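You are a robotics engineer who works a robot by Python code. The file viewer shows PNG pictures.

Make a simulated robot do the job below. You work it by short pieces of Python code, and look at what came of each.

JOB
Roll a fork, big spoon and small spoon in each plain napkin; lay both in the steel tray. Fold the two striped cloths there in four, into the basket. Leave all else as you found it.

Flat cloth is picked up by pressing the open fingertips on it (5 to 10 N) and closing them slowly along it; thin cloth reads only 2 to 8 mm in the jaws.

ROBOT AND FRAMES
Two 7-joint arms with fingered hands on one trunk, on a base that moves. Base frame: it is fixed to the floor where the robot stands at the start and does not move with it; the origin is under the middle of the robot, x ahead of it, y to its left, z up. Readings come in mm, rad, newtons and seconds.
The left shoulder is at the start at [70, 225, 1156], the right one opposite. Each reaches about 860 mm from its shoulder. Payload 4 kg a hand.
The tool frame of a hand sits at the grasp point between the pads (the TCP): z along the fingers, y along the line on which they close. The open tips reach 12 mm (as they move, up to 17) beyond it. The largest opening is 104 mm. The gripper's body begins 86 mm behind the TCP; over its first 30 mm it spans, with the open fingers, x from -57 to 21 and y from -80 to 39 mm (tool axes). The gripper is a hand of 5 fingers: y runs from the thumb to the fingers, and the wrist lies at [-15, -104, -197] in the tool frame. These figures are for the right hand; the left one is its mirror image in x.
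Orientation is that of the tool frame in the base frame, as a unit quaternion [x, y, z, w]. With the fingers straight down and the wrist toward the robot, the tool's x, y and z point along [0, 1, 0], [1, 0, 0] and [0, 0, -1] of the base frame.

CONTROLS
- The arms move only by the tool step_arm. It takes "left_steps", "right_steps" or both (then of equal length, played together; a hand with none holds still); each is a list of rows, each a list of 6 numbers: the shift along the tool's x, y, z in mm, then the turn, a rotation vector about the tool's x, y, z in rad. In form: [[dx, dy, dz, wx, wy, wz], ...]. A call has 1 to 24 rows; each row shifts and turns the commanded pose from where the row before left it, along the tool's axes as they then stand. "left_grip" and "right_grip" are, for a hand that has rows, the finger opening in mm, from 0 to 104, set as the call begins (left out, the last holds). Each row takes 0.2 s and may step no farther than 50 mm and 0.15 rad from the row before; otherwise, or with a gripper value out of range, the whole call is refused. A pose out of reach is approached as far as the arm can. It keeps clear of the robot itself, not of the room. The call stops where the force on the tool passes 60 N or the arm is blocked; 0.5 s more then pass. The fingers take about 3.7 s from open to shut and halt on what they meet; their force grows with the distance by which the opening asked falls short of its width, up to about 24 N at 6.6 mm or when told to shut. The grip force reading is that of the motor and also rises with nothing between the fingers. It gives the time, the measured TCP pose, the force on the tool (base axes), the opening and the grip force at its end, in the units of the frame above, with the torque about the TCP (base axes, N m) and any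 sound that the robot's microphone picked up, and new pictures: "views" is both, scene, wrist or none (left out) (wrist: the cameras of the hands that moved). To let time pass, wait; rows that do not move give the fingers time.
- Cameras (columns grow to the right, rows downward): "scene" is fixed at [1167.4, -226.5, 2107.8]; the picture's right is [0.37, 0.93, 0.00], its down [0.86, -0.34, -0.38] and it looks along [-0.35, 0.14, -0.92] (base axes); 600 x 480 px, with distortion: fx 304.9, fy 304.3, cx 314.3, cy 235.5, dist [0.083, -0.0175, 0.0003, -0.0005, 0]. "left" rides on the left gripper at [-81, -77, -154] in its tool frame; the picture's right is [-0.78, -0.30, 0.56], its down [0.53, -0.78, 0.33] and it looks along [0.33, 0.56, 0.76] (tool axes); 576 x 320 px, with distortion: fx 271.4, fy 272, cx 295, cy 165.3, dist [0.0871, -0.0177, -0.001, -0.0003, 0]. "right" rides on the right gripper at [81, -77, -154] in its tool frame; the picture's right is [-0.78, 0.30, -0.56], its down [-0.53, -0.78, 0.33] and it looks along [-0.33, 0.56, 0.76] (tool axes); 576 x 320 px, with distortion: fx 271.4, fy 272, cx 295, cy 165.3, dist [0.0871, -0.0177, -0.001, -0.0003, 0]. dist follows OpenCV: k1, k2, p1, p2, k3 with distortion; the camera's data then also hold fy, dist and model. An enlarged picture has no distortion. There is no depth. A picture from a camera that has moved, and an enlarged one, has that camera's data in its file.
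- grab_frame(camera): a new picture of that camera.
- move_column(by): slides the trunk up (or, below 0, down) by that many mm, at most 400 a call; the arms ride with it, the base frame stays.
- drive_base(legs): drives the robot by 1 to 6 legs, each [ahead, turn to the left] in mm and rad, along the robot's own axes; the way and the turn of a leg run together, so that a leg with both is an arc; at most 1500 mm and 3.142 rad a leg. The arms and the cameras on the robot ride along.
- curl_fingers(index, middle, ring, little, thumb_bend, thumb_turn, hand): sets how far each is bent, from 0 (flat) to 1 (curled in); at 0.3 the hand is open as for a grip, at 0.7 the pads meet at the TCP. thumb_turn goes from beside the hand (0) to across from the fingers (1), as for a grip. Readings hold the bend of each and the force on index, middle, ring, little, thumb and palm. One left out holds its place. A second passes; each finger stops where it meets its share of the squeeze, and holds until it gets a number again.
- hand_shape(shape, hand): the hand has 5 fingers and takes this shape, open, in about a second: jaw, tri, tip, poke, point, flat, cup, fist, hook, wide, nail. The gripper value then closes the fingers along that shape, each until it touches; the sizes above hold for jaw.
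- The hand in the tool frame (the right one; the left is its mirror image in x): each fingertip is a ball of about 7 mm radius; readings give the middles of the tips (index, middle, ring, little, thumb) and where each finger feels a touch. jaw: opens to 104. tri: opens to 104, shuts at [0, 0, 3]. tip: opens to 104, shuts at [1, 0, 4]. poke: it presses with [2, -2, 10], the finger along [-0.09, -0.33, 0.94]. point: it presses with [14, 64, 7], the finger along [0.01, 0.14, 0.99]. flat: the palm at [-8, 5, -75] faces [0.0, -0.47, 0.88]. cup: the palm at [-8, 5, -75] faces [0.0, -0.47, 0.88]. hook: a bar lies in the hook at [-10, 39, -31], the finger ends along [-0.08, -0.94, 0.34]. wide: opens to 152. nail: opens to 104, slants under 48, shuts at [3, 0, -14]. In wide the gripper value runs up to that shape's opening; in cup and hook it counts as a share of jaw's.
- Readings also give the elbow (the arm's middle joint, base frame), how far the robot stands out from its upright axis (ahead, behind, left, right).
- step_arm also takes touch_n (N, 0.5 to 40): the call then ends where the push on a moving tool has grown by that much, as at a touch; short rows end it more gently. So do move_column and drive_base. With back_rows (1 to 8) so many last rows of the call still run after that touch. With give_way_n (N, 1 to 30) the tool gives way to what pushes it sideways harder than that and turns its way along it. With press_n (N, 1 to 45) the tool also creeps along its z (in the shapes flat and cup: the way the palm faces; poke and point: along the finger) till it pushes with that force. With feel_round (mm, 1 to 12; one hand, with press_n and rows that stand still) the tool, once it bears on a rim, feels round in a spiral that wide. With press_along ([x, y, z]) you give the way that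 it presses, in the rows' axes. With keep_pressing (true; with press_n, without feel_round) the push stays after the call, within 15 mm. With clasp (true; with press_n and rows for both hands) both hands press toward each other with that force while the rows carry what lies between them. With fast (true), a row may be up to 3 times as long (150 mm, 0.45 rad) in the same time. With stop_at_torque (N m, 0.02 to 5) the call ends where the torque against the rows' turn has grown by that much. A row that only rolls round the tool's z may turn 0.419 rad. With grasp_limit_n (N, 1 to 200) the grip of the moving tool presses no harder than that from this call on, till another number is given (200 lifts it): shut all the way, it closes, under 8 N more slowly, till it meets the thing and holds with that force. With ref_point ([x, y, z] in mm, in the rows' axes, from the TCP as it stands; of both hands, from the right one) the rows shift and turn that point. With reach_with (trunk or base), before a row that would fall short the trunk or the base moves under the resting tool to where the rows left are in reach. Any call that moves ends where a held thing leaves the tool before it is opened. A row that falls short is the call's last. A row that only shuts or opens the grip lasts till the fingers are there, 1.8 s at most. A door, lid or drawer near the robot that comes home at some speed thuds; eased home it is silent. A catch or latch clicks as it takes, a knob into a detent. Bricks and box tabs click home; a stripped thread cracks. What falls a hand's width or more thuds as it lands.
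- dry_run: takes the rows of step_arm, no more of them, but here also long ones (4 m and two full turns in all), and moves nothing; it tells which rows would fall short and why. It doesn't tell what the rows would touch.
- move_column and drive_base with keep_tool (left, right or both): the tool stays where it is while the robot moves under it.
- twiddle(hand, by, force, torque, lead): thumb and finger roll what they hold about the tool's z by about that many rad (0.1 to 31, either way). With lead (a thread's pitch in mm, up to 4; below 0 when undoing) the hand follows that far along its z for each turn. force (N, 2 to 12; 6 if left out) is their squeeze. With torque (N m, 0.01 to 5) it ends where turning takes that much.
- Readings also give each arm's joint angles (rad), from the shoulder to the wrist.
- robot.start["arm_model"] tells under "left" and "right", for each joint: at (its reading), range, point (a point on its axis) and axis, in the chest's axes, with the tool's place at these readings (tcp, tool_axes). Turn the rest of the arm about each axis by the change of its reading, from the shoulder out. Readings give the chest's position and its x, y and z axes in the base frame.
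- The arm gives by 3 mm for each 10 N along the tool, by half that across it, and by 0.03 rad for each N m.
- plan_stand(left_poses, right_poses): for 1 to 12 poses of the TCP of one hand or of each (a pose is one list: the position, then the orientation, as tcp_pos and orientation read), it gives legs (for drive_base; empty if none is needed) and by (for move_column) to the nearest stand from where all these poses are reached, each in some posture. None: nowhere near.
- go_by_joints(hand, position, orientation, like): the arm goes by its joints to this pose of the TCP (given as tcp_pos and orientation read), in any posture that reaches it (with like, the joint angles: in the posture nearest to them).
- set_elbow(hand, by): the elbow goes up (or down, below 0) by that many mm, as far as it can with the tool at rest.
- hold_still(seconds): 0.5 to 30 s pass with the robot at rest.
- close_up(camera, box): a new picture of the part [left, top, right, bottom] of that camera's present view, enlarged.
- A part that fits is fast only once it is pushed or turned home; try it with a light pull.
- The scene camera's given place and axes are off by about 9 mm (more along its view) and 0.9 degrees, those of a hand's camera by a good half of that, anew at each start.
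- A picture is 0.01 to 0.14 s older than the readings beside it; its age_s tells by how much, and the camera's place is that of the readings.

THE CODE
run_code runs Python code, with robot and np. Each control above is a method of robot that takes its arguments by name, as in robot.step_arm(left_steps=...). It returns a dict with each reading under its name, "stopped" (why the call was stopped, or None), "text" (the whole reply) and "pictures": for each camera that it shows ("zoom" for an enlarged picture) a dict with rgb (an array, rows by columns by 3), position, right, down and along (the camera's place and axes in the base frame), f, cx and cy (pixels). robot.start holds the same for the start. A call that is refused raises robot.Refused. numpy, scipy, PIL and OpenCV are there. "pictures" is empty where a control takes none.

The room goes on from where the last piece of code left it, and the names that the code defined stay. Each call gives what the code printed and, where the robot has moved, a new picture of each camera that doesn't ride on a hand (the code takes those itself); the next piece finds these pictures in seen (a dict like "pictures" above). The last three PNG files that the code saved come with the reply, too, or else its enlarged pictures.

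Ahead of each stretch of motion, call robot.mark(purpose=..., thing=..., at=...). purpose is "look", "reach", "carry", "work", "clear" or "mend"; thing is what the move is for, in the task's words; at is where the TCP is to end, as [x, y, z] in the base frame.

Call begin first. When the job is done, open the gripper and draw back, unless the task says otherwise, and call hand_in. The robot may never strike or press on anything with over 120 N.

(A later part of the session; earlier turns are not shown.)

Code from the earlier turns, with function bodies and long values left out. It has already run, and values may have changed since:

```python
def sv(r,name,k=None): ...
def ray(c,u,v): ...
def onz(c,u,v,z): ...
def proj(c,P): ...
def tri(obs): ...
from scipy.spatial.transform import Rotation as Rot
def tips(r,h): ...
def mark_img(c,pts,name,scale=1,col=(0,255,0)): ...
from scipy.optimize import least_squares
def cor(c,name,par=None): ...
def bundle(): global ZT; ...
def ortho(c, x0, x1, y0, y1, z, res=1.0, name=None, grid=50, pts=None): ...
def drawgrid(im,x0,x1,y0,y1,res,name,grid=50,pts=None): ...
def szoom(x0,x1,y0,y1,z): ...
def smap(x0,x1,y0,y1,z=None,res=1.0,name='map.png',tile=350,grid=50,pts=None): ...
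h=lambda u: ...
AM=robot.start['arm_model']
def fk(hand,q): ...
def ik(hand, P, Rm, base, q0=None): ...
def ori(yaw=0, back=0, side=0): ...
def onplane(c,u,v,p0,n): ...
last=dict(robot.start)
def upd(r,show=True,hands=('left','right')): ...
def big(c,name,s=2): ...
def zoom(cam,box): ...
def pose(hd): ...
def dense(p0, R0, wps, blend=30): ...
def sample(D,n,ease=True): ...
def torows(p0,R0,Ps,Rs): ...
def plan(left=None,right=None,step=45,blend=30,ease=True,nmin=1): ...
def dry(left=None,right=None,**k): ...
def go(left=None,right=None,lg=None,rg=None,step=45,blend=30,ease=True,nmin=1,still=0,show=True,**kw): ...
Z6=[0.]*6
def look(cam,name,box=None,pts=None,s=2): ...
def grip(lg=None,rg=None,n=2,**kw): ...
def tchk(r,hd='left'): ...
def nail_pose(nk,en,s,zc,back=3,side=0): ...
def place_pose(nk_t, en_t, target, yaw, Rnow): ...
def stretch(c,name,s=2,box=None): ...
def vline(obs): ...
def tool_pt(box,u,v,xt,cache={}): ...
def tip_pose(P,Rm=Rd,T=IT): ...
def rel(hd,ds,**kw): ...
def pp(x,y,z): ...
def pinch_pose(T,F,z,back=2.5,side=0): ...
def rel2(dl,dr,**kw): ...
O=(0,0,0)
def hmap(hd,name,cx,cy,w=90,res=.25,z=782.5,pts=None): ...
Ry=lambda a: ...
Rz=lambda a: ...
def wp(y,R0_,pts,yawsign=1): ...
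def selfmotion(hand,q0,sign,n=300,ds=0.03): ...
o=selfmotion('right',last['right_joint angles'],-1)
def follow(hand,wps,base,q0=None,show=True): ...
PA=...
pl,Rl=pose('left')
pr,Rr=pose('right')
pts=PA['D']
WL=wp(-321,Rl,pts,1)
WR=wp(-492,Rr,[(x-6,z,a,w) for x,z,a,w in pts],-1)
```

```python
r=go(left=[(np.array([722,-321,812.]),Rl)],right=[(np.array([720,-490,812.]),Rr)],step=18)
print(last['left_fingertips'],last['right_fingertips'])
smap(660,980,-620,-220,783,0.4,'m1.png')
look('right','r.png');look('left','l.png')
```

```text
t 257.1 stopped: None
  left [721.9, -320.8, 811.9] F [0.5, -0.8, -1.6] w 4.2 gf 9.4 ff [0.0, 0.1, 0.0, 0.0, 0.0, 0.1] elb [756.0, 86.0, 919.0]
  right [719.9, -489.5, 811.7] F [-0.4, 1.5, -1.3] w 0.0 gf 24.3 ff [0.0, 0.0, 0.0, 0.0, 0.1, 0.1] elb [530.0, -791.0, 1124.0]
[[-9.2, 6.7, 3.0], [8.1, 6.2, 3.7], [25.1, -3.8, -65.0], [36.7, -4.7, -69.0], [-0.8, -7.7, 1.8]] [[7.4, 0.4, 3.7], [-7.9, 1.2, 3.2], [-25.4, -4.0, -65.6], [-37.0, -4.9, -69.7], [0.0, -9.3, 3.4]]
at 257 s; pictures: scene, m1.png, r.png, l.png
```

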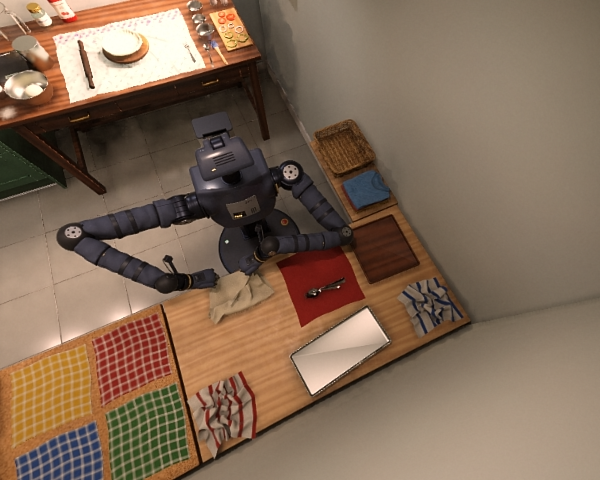

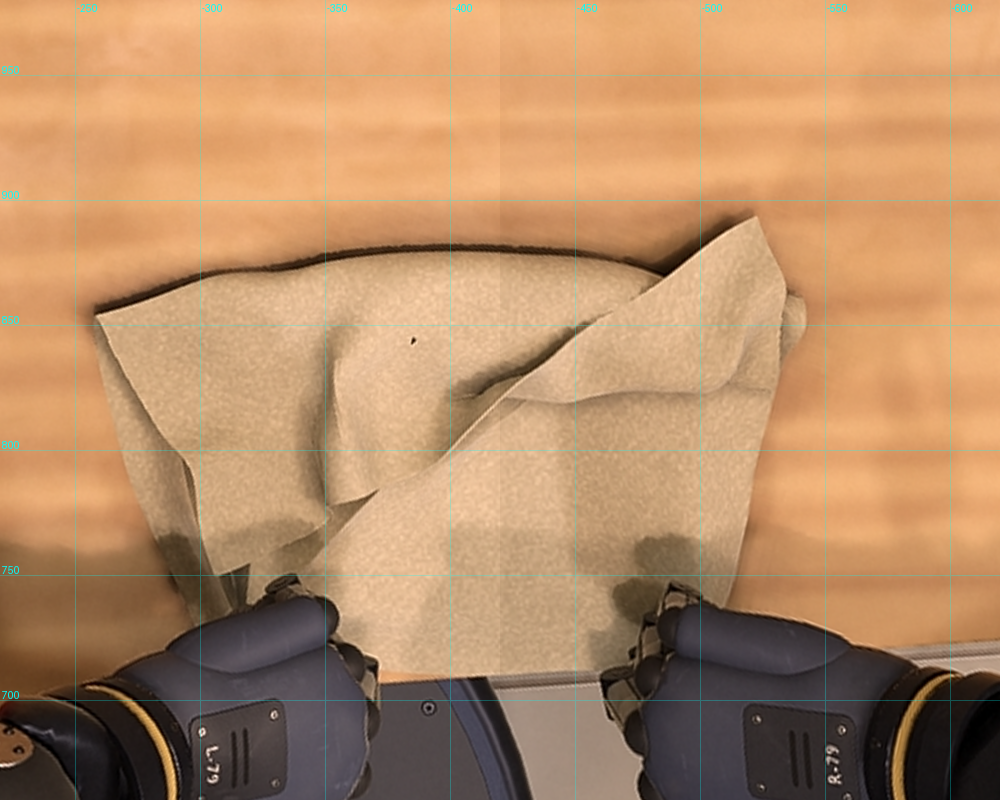

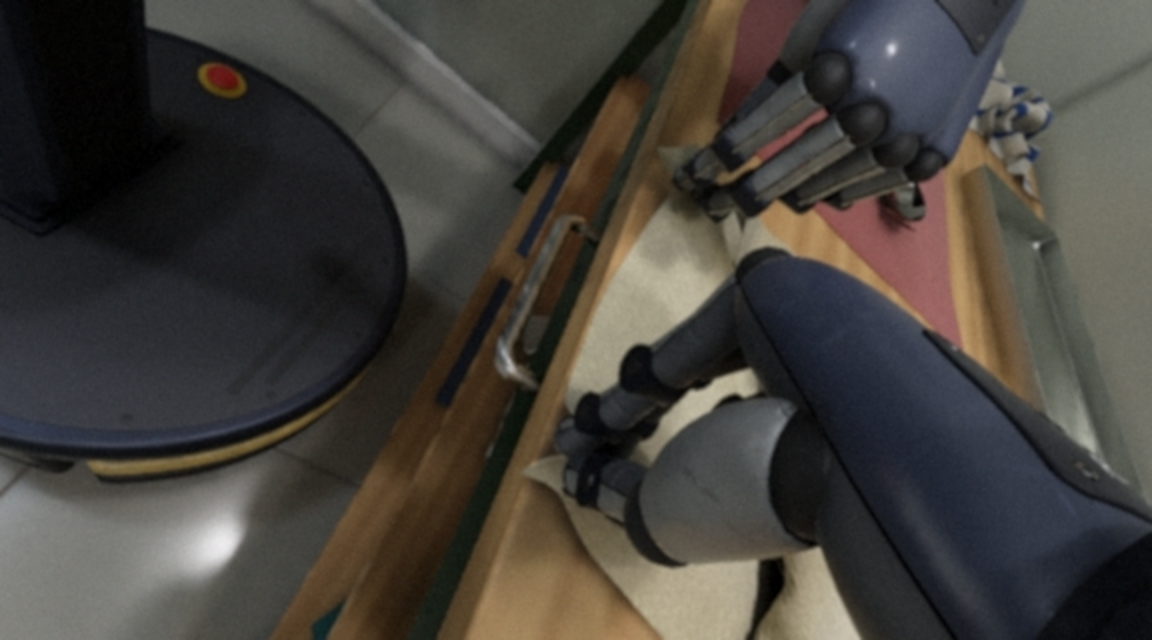

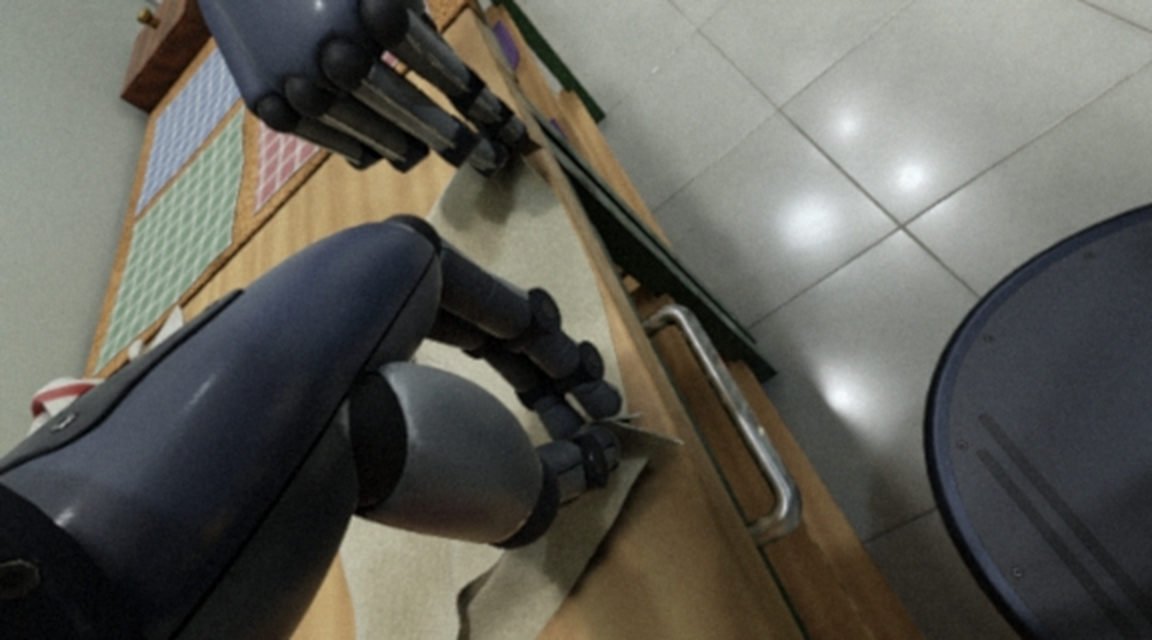

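```python
pts=[(745,850,5,5),(790,884,15,15),(845,884,25,25),(885,866,32,30)]
WL=wp(-321,Rl,pts,1);WR=wp(-490,Rr,[(x-3,z,a,w) for x,z,a,w in pts],-1)
r=go(left=WL,right=WR,step=22)
print(last['left_fingertips'],last['right_fingertips'])
smap(720,1020,-620,-220,800,0.4,'m1.png')
look('right','r.png');look('left','l.png')
```

```text
t 260.2 stopped: None
  left [884.8, -320.4, 865.0] F [1.5, 1.9, -2.0] w 3.3 gf 8.7 ff [0.0, 0.0, 0.0, 0.0, 0.1, 0.1] elb [783.0, 28.0, 962.0]
  right [881.6, -490.3, 865.7] F [0.3, 1.3, -2.0] w 0.0 gf 23.9 ff [0.1, 0.1, 0.0, 0.0, 0.0, 0.0] elb [680.0, -712.0, 1127.0]
[[-9.2, 6.7, 3.0], [9.0, 6.0, 4.4], [25.1, -3.8, -65.0], [36.7, -4.7, -69.0], [0.5, -8.2, 1.6]] [[9.2, 1.0, 4.5], [-7.9, 1.2, 3.2], [-25.4, -4.0, -65.6], [-37.0, -4.9, -69.7], [0.0, -9.3, 3.4]]
at 261 s; pictures: scene, m1.png, r.png, l.png
```

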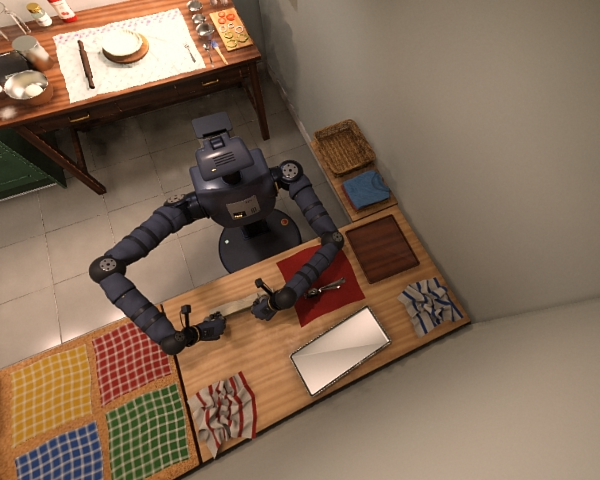

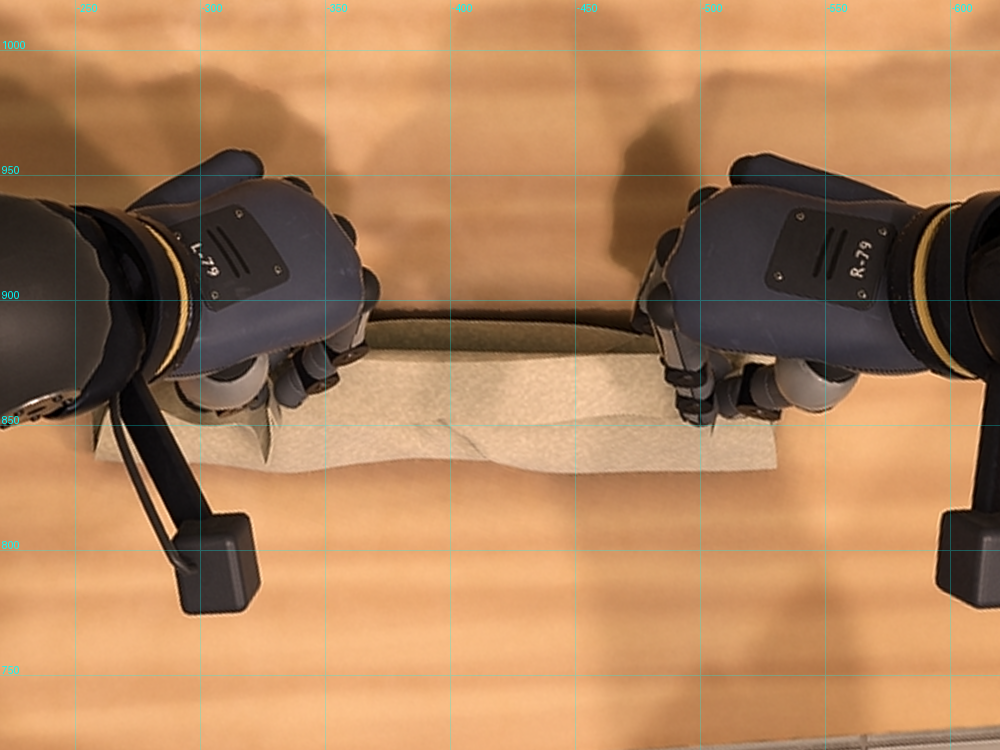

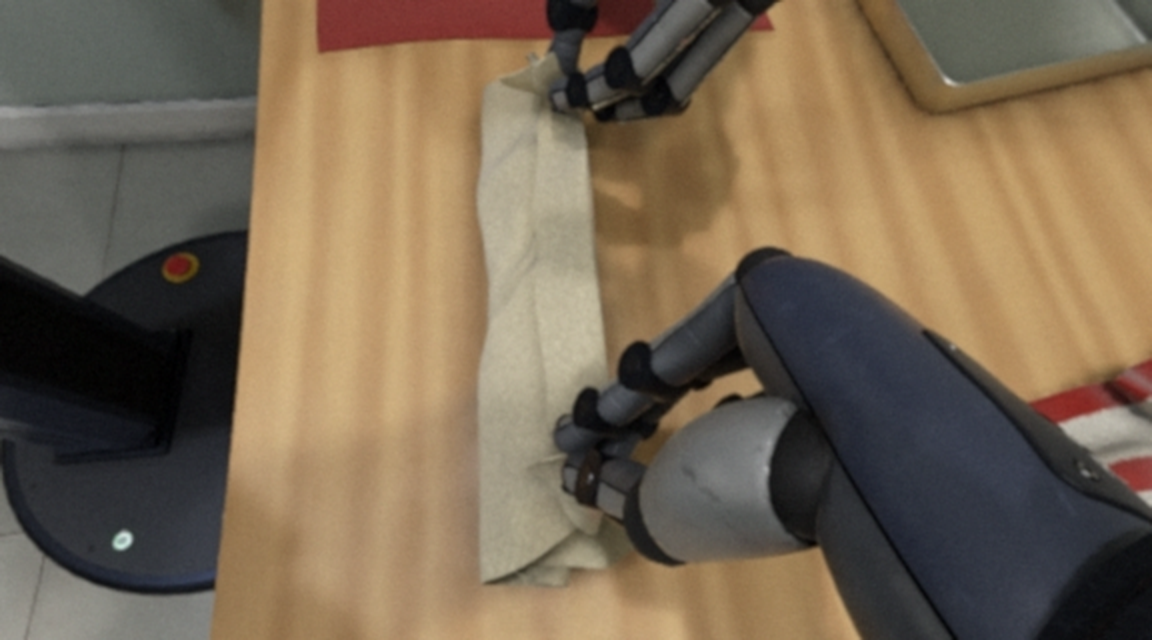

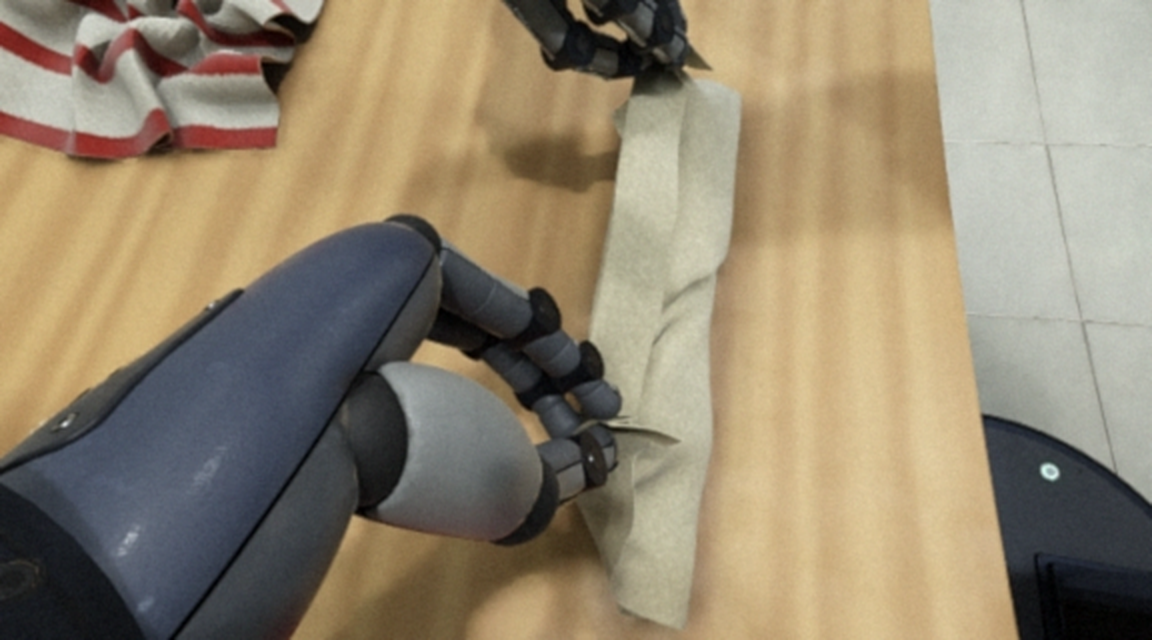

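```python
pts=[(912,846,36,30),(930,826,40,30)]
WL=wp(-320,Rl,pts,1);WR=wp(-491,Rr,[(x-2,z,a,w) for x,z,a,w in pts],-1)
r=dry(left=WL,right=WR)
r=go(left=WL,right=WR,step=18)
print(last['left_fingertips'],last['right_fingertips'])
smap(720,1020,-620,-220,800,0.4,'m1.png')
look('right','r.png');look('left','l.png')
```

```text
2 rows; right hand would fall short: row 2 (row 2: joint 1, 2, 5 at its end (1 is at the shoulder); short by 5.0 mm and 0.017 rad; another posture of the arm reaches the last pose; with reach_with the robot looks for a place from which the rows are in reach)
left fingertips at the last pose, as now bent (base frame): [[925.0, -331.0, 826.0], [936.0, -320.0, 816.0], [986.0, -303.0, 864.0], [997.0, -295.0, 862.0], [926.0, -313.0, 827.0]]
right fingertips at the last pose, as now bent (base frame): [[920.0, -486.0, 828.0], [932.0, -493.0, 818.0], [986.0, -506.0, 864.0], [997.0, -512.0, 860.0], [923.0, -499.0, 826.0]]
t 262.1 stopped: None
  left [930.0, -320.3, 825.7] F [0.2, 2.6, 0.4] w 3.1 gf 9.1 ff [0.1, 0.1, 0.0, 0.1, 0.1, 0.1] elb [788.0, -22.0, 954.0]
  right [925.5, -490.8, 829.1] F [1.9, 0.8, -1.6] w 0.0 gf 23.9 ff [0.1, 0.0, 0.0, 0.0, 0.0, 0.0] elb [737.0, -654.0, 1103.0]
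[[-9.2, 6.7, 3.0], [9.0, 6.0, 4.4], [25.1, -3.8, -65.0], [36.7, -4.7, -69.0], [0.5, -8.2, 1.6]] [[9.2, 1.0, 4.5], [-8.5, 1.3, 4.6], [-25.4, -4.0, -65.6], [-37.0, -4.9, -69.7], [0.0, -9.3, 3.4]]
at 262 s; pictures: scene, m1.png, r.png, l.png
```

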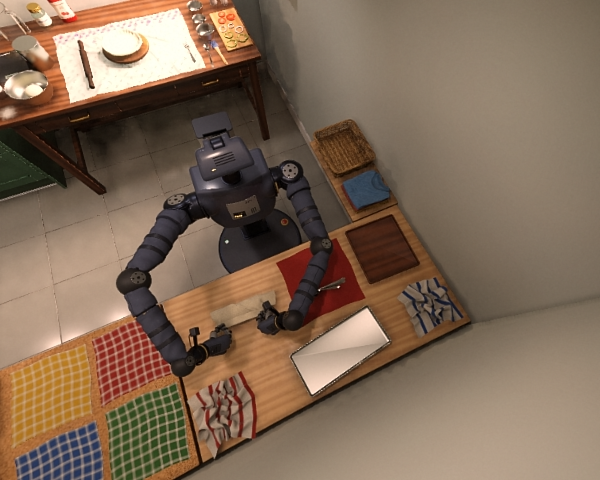

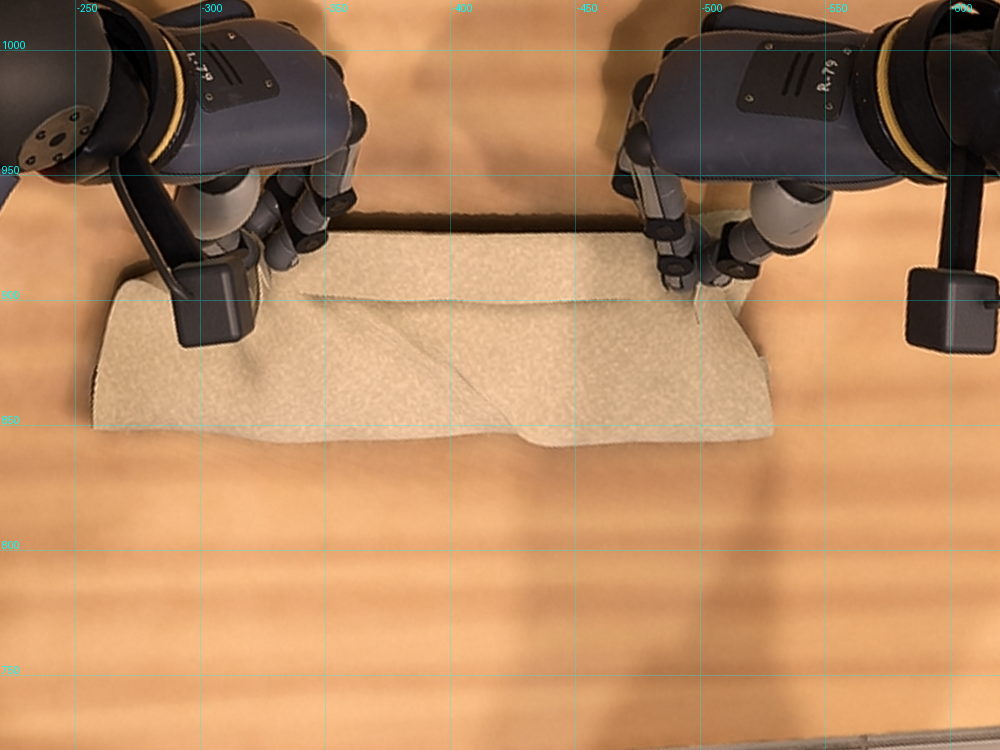

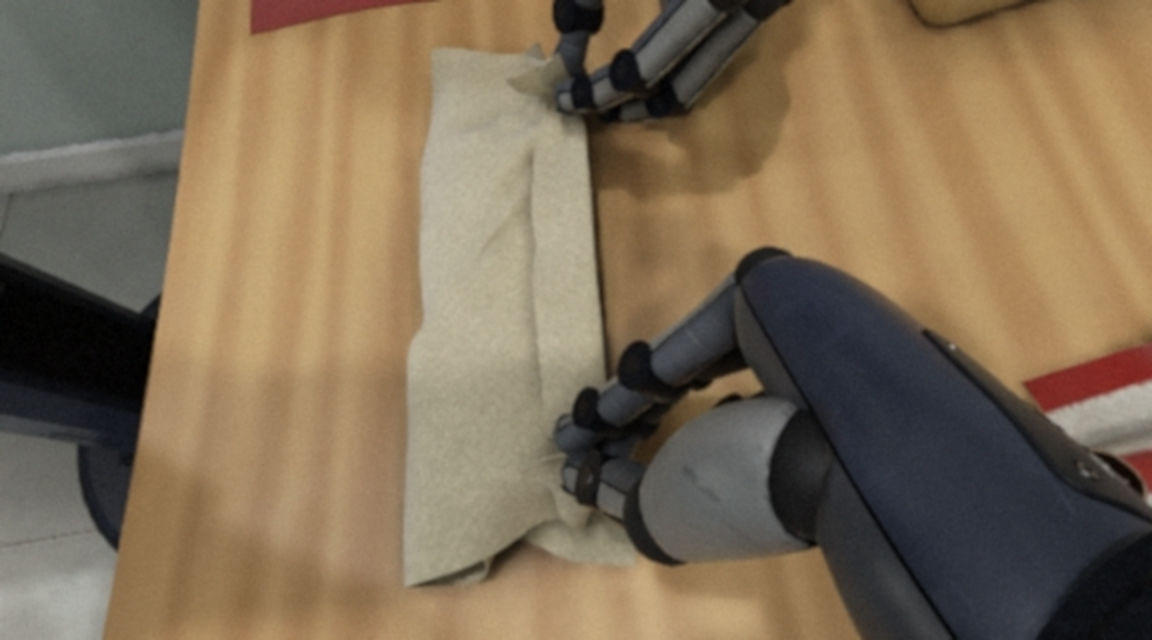

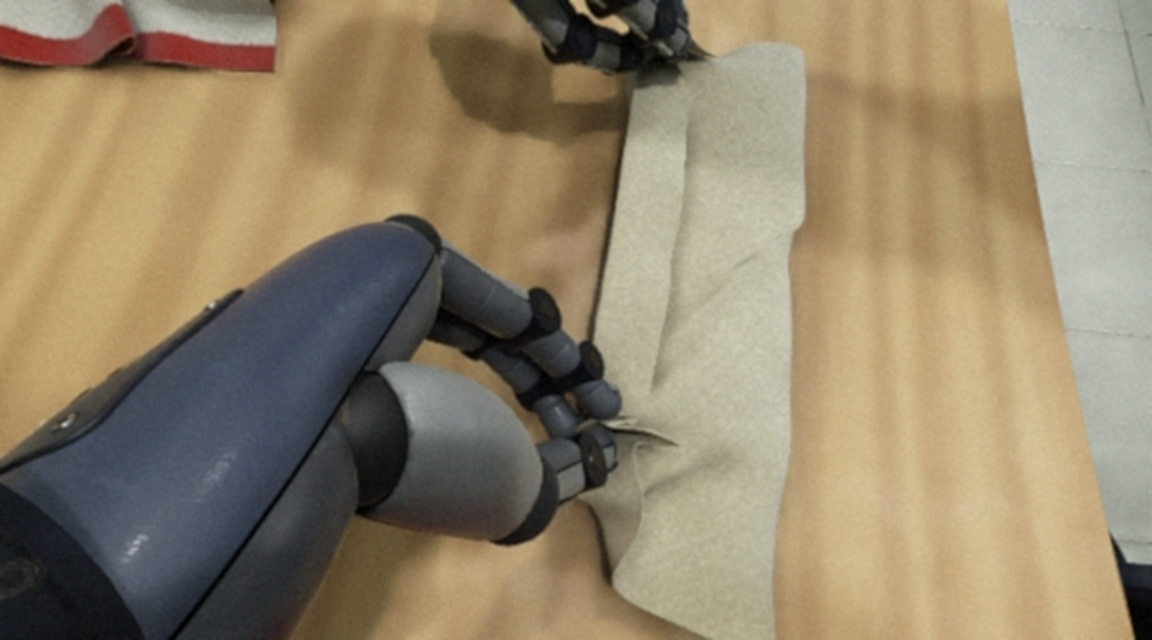

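```python
robot.mark(purpose='clear',thing='beige napkin',at=[915,-300,880])
pl,Rl2=pose('left');pr,Rr2=pose('right')
r=grip(lg=30,rg=30,n=5)
WL=[(pl+[2,8,20],Rl2),(np.array([905,-290,895.]),Ry(15)@Rz(30)@Rl)]
WR=[(pr+[-2,-8,20],Rr2),(np.array([895,-540,895.]),Ry(15)@Rz(-30)@Rr)]
r=go(left=WL,right=WR,step=30)
smap(760,1020,-620,-220,795,0.4,'m1.png')
look('right','r.png');look('left','l.png')
```

```text
t 263.8 stopped: None
  left [930.2, -320.0, 826.0] F [0.4, 3.3, 0.4] w 30.6 gf 0.0 ff [0.0, 0.1, 0.0, 0.0, 0.0, 0.0] elb [788.0, -21.0, 954.0]
  right [925.5, -490.7, 829.3] F [2.1, 0.2, -1.6] w 30.1 gf 0.1 ff [0.1, 0.1, 0.0, 0.0, 0.0, 0.0] elb [737.0, -654.0, 1104.0]
t 265.7 stopped: None
  left [905.8, -289.9, 895.7] F [0.7, 1.4, -0.3] w 30.6 gf 0.0 ff [0.0, 0.1, 0.1, 0.0, 0.1, 0.0] elb [775.0, 67.0, 987.0]
  right [894.6, -539.9, 894.7] F [1.5, 2.9, -1.9] w 30.1 gf 0.1 ff [0.1, 0.0, 0.1, 0.0, 0.0, 0.0] elb [624.0, -754.0, 1126.0]
at 266 s; pictures: scene, m1.png, r.png, l.png
```

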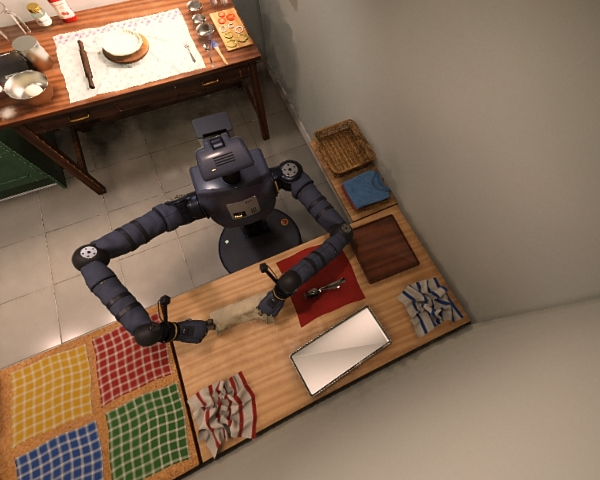

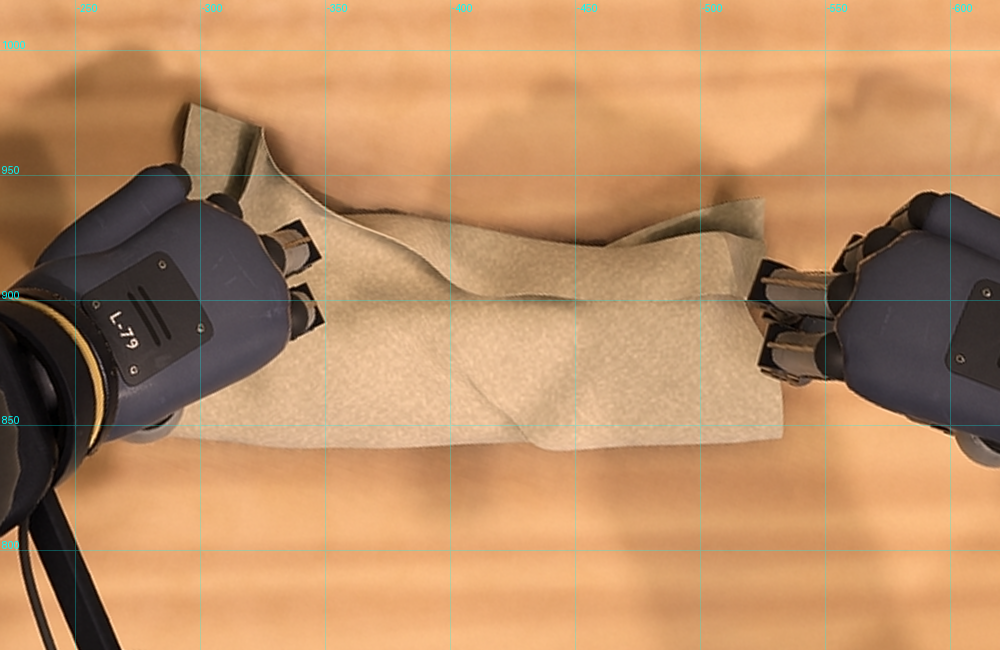

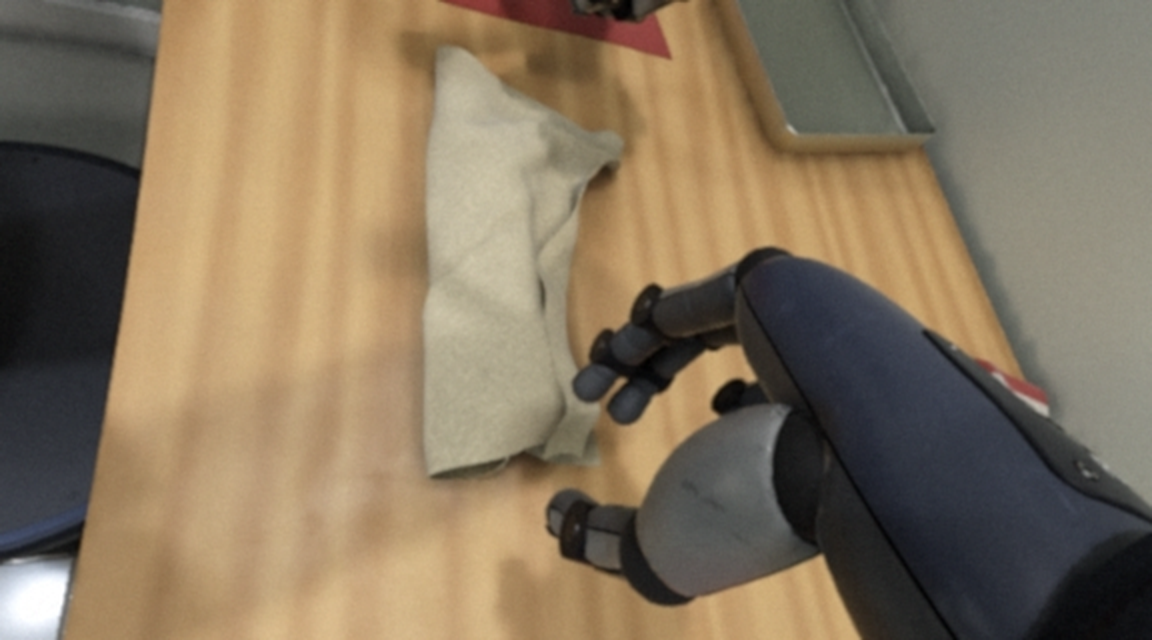

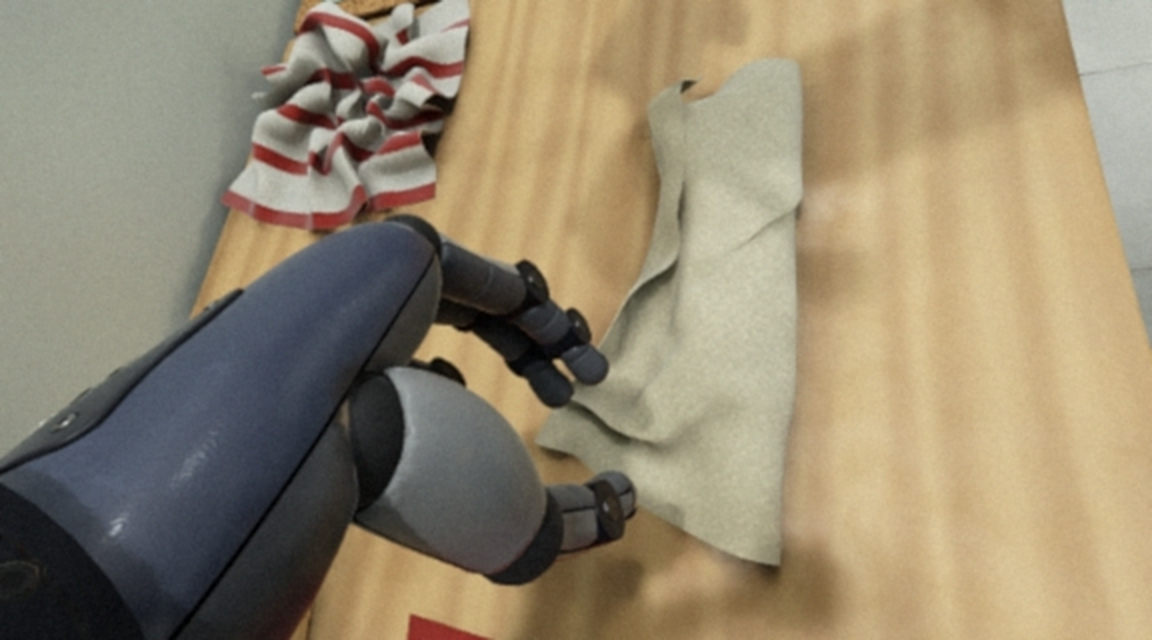

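```python
def edge_pinch(corner,along,inward,a0=10,a1=68,d=10,z=803,back=0.8):
    c=np.array(corner,float);u=np.array(along,float);u/=np.linalg.norm(u);n=np.array(inward,float);n=n-u*(n@u);n/=np.linalg.norm(n)
    return pinch_pose(c+u*a0+n*d,c+u*a1+n*d,z,back)
FL=np.array([1015,102.]);FR=np.array([1033,-200.])
PL,RL,wl=edge_pinch(FL,FR-FL,(-1,0),d=12);PR,RR,wr=edge_pinch(FR,FL-FR,(-1,0),d=12)
print(PL,PR,wl)
base=(396,-264,.015,1168)
print(ik('right',PR+[-20,-20,120],RR,base),ik('right',PR,RR,base),ik('left',PL,RL,base))
q1=ik('right',PR+[-20,-20,120],RR,base)[1];q0=np.array(last['right_joint angles']);print(q0)
for t in np.linspace(0,1,9):
    p,Rm,pts=fk('right',q0+(q1-q0)*t);c=np.array([396,-264,1168]);print(round(t,2),(p+c).round(),(pts[3]+c).round(),(pts[5]+c).round(),(p+c+Rm@[81,-77,-154]).round())
```

```text
[1005.342   62.355  803.   ] [1018.701 -161.783  803.   ] 43.500000000000014
(np.float64(0.0), array([ 1.02, -0.22, -0.31,  0.94,  0.78, -1.67, -1.05]), array([ 752., -406., 1017.])) (np.float64(0.0), array([ 1.08, -0.32, -0.11,  0.41,  0.6 , -1.34, -1.37]), array([ 752., -377., 1037.])) (np.float64(0.0), array([ 0.91,  0.36, -0.01,  0.72,  0.88, -1.77, -1.69]), array([717.,  81., 993.]))
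[-0.826  2.152  0.78   1.588  2.496 -1.173 -0.757]
0.0 [ 891. -547. 1058.] [ 617. -757. 1288.] [ 907. -649. 1255.] [ 825. -581. 1233.]
0.12 [ 886. -696. 1064.] [ 538. -802. 1245.] [ 847. -788. 1264.] [ 789. -704. 1227.]
0.25 [ 853. -797. 1016.] [ 484. -819. 1167.] [ 785. -885. 1210.] [ 746. -790. 1174.]
0.38 [ 833. -824.  926.] [ 472. -806. 1073.] [ 757. -923. 1112.] [ 728. -822. 1085.]
0.5 [ 852. -773.  831.] [ 503. -763.  987.] [ 784. -894. 1006.] [ 752. -791.  992.]
0.62 [ 904. -656.  772.] [ 568. -695.  931.] [ 860. -801.  936.] [ 812. -703.  931.]
0.75 [ 964. -501.  772.] [ 646. -609.  918.] [ 952. -657.  932.] [ 882. -574.  928.]
0.88 [1001. -338.  829.] [ 714. -511.  950.] [1019. -481. 1000.] [ 928. -423.  982.]
1.0 [1000. -190.  922.] [ 749. -411. 1017.] [1020. -297. 1117.] [ 923. -273. 1074.]
at 266 s; pictures: none, as the robot has not moved
```

```python
robot.mark(purpose='reach',thing='red napkin, far corners',at=[1005,62,803])
r=upd(robot.move_column(by=110),True,('left','right'))
r=go(left=[(np.array([950,-100,990.]),RL),(PL+[0,0,60],RL)],lg=wl)
base=(396,-264,.015,last['chest position'][2])
T=PR+[-50,-40,160]
q1=ik('right',T,RR,base);print(q1)
robot.mark(purpose='reach',thing='red napkin, far corners',at=[float(x) for x in PR])
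try:
    r=upd(robot.go_by_joints(hand='right',position=[float(x) for x in T],orientation=[float(x) for x in Rot.from_matrix(RR).as_quat()],like=[float(x) for x in q1[1]]),True,('left','right'))
    print(last['right_joint angles'])
except robot.Refused as e: print('refused',e)
```

```text
t 267.6 stopped: None
  left [905.8, -290.3, 1004.2] F [-0.9, 0.7, -0.8] w 30.6 gf 0.0 ff [0.0, 0.1, 0.0, 0.0, 0.0, 0.1] elb [775.0, 67.0, 1096.0]
  right [894.8, -540.4, 1004.4] F [1.5, 2.1, -0.6] w 30.1 gf 0.0 ff [0.0, 0.0, 0.1, 0.0, 0.0, 0.0] elb [624.0, -753.0, 1237.0]
t 270.4 stopped: None
  left [1004.5, 62.7, 863.7] F [1.1, -1.4, -0.9] w 42.2 gf 0.0 ff [0.0, 0.0, 0.1, 0.0, 0.0, 0.1] elb [703.0, 175.0, 1036.9]
(np.float64(0.0), array([ 1.08, -0.17, -0.33,  1.19,  0.9 , -1.87, -0.83]), array([ 764., -423.,  980.]))
t 275.2 stopped: None
  left [1004.8, 63.0, 863.8] F [0.3, -0.7, -0.7] w 42.2 gf 0.0 ff [0.0, 0.1, 0.0, 0.0, 0.1, 0.1] elb [703.0, 175.0, 1038.0]
  right [968.8, -201.1, 963.0] F [-1.4, -0.2, -2.0] w 30.1 gf 0.0 ff [0.0, 0.0, 0.0, 0.1, 0.0, 0.0] elb [778.0, -467.1, 1000.0]
[1.162, -0.016, -0.59, 1.18, 1.18, -1.714, -0.744]
at 275 s; pictures: scene
```

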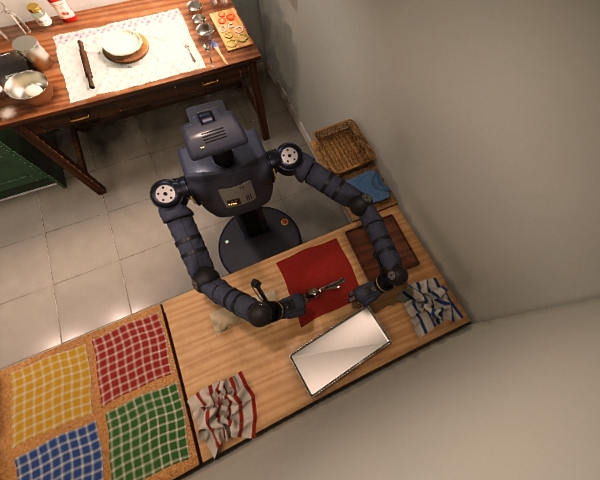

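```python
WL=[(PL+[0,0,5],RL)];WR=[(PR+[-8,-6,50],RR),(PR+[0,0,5],RR)]
dry(left=WL,right=WR)
r=go(left=WL,right=WR,lg=wl,rg=wr,step=35,still=1)
print(tips(last,'left')[[0,1,4]],tips(last,'right')[[0,1,4]])
hmap('left','h1.png',1000,65,70);hmap('right','h2.png',1015,-165,70)
smap(860,1080,-230,130,790,0.4,'m1.png')
```

```text
6 rows; every row is in reach
left fingertips at the last pose, as now bent (base frame): [[998.0, 33.0, 805.0], [1016.0, 34.0, 805.0], [1030.0, 71.0, 863.0], [1041.0, 73.0, 870.0], [1004.0, 91.0, 805.0]]
right fingertips at the last pose, as now bent (base frame): [[1009.0, -141.0, 805.0], [1027.0, -140.0, 805.0], [1044.0, -169.0, 863.0], [1056.0, -169.0, 870.0], [1021.0, -185.0, 805.0]]
t 277.0 stopped: None
  left [1005.7, 62.7, 807.6] F [-0.3, -0.8, 1.2] w 42.2 gf 0.1 ff [0.0, 0.1, 0.0, 0.0, 0.0, 0.1] elb [704.0, 165.0, 1016.0]
  right [1019.2, -162.0, 807.8] F [-1.2, 0.5, -0.7] w 42.0 gf 0.0 ff [0.1, 0.0, 0.0, 0.0, 0.0, 0.1] elb [779.0, -437.0, 1013.0]
[[ 998.334   32.836  804.214]
 [1016.855   34.674  803.296]
 [1004.791   91.851  803.892]] [[1008.738 -133.742  804.737]
 [1026.235 -133.16   804.973]
 [1021.124 -191.306  805.632]]
at 277 s; pictures: scene, h1.png, h2.png, m1.png
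```

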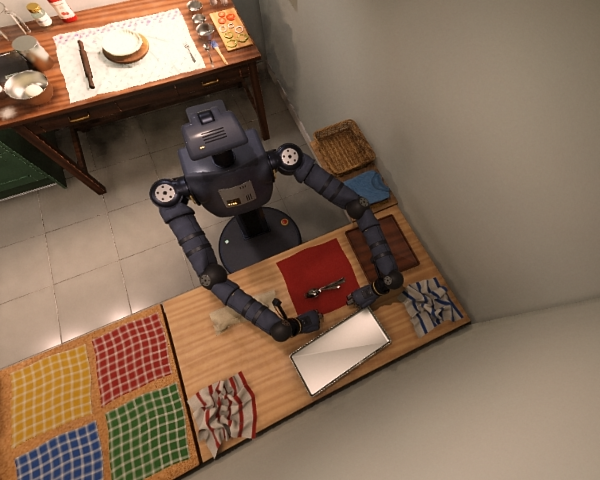

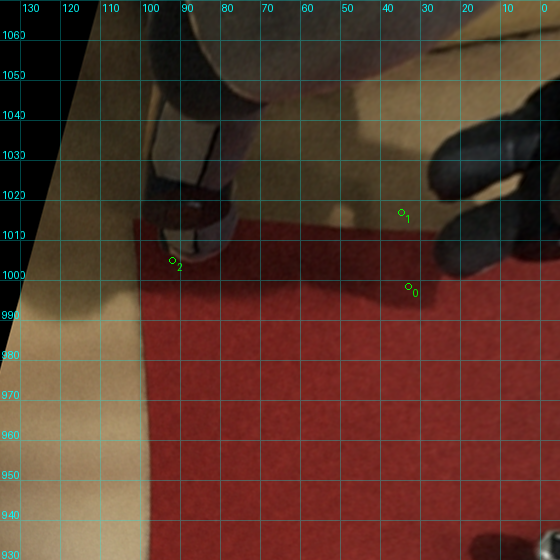

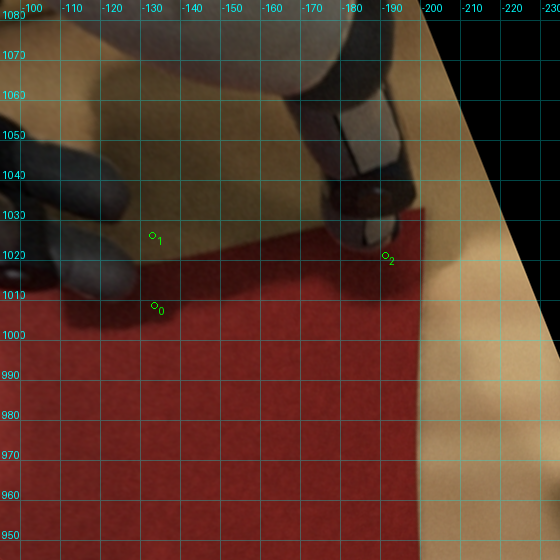

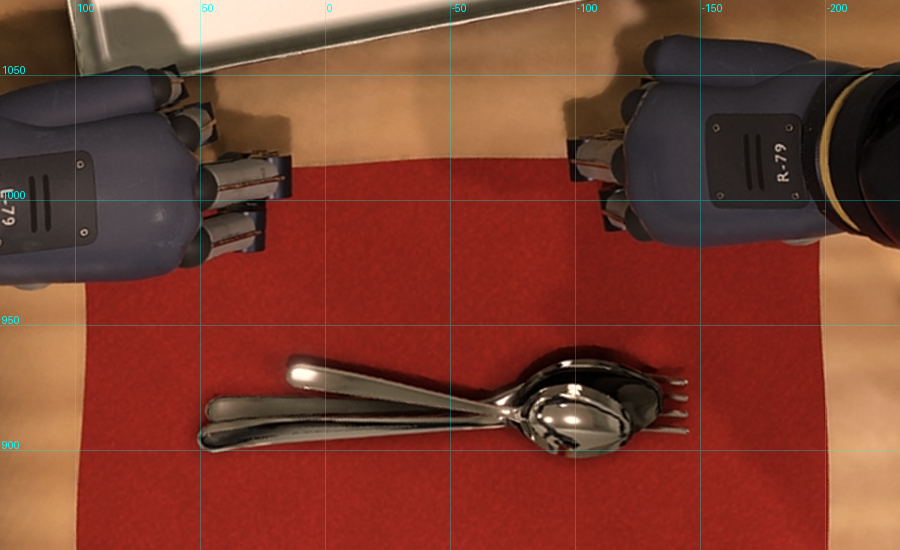

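```python
PL,RL,wl=edge_pinch((1015.5,102),(-3,-68),(-1,0),d=12);PR,RR,wr=edge_pinch((1033,-201),(-14,68),(-1,0),d=12)
print(PL,PR)
robot.mark(purpose='work',thing='red napkin, pinch far corners',at=[float(x) for x in PL-[0,15,11]])
r=go(left=[(PL+[0,0,-5],RL)],right=[(PR+[0,0,-5],RR)],nmin=3)
r=rel2([(0,0,-3.5),O,O,O,O],[(0,0,-3.5),O,O,O,O],press_n=8,grasp_limit_n=10)
print(tips(last,'left')[[0,1,4]],tips(last,'right')[[0,1,4]])
look('left','l0.png',[200,130,400,310]);look('right','r0.png',[190,130,390,310])
```

```text
[1001.793   63.567  803.   ] [1013.382 -165.221  803.   ]
t 278.1 stopped: None
  left [1001.5, 62.9, 798.4] F [1.2, -2.1, 0.9] w 42.2 gf 0.0 ff [0.0, 0.1, 0.0, 0.0, 0.1, 0.0] elb [712.0, 154.0, 1015.0]
  right [1013.2, -164.9, 798.5] F [0.3, 0.2, -0.6] w 42.0 gf 0.0 ff [0.0, 0.1, 0.1, 0.0, 0.0, 0.0] elb [780.0, -421.0, 1026.0]
t 279.7 stopped: None
  left [1001.6, 62.6, 792.7] F [-0.4, -0.9, 7.9] w 42.9 gf 0.0 ff [0.0, 0.0, 0.1, 0.2, 0.0, 0.1] elb [713.0, 152.0, 1013.0]
  right [1012.9, -164.7, 792.4] F [-0.5, -1.2, 6.0] w 43.6 gf 0.2 ff [0.1, 0.1, 0.0, 0.0, 0.0, 0.0] elb [778.0, -415.0, 1025.0]
[[ 990.969   33.766  789.073]
 [1009.586   33.529  788.283]
 [1002.71    92.354  789.064]] [[ 998.712 -138.137  789.165]
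 [1015.966 -135.182  789.484]
 [1019.256 -193.683  789.367]]
at 280 s; pictures: scene, l0.png, r0.png
```

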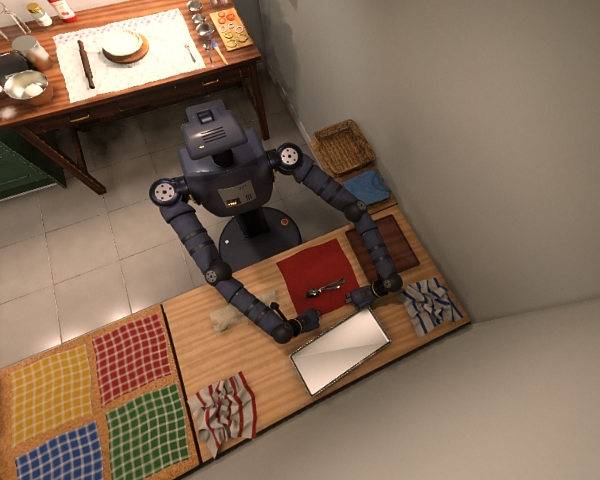

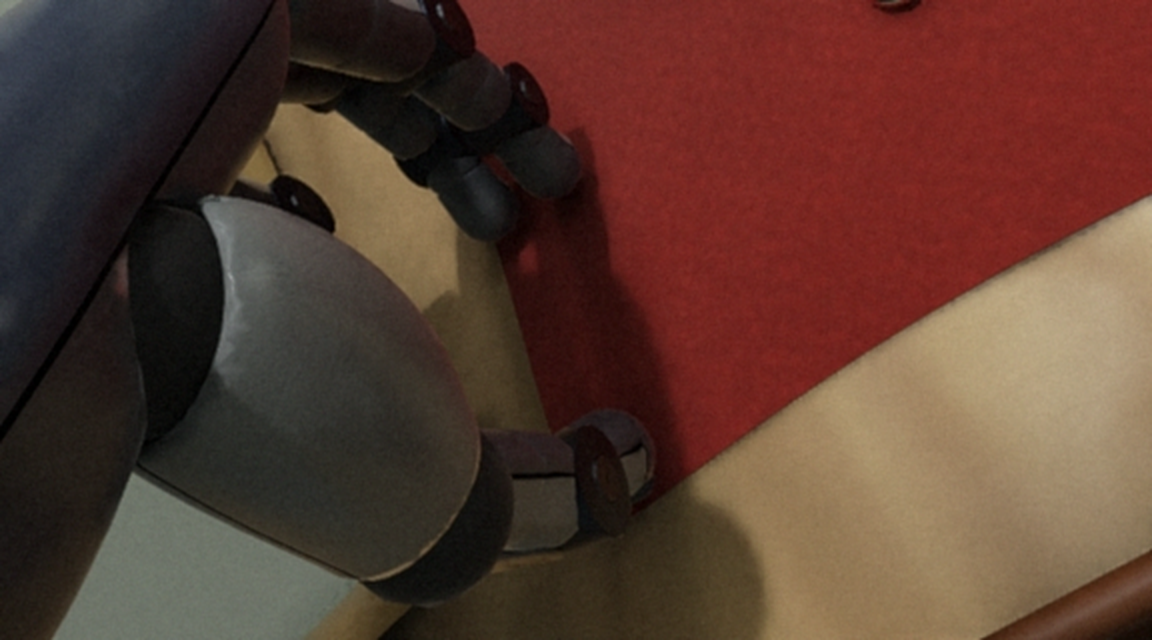

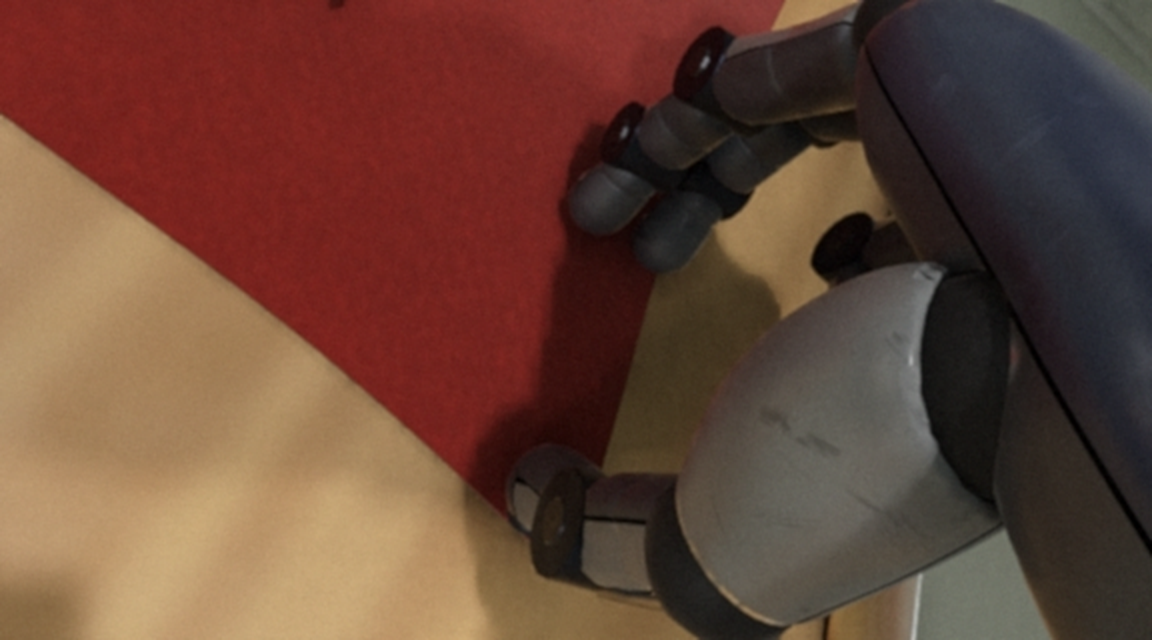

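```python
rows=[[0,3,0,0,0,0]]*6+[Z6]*4
r=upd(robot.step_arm(left_steps=rows,right_steps=rows,left_grip=0,right_grip=0,press_n=8),True,('left','right'))
print(last['left_fingertips'],last['right_fingertips'])
look('left','l0.png',[200,130,400,310]);look('right','r0.png',[190,130,390,310])
```

```text
t 282.2 stopped: None
  left [1000.6, 44.7, 792.9] F [1.2, 0.4, 6.7] w 0.0 gf 9.8 ff [0.0, 0.1, 0.0, 0.0, 0.0, 0.1] elb [711.0, 152.0, 1009.0]
  right [1009.6, -147.9, 792.5] F [-0.2, -0.9, 7.0] w 0.0 gf 9.8 ff [0.0, 0.0, 0.1, 0.1, 0.0, 0.0] elb [775.0, -395.0, 1031.0]
[[-8.8, 0.7, 3.9], [11.3, 0.5, 4.2], [24.6, -7.4, -58.9], [35.5, -8.4, -65.1], [0.6, -9.1, 3.1]] [[10.2, 0.3, 3.3], [-9.2, 1.7, 3.8], [-25.5, -7.0, -58.6], [-35.5, -8.2, -64.7], [-1.3, -11.1, 2.8]]
at 282 s; pictures: scene, l0.png, r0.png
```

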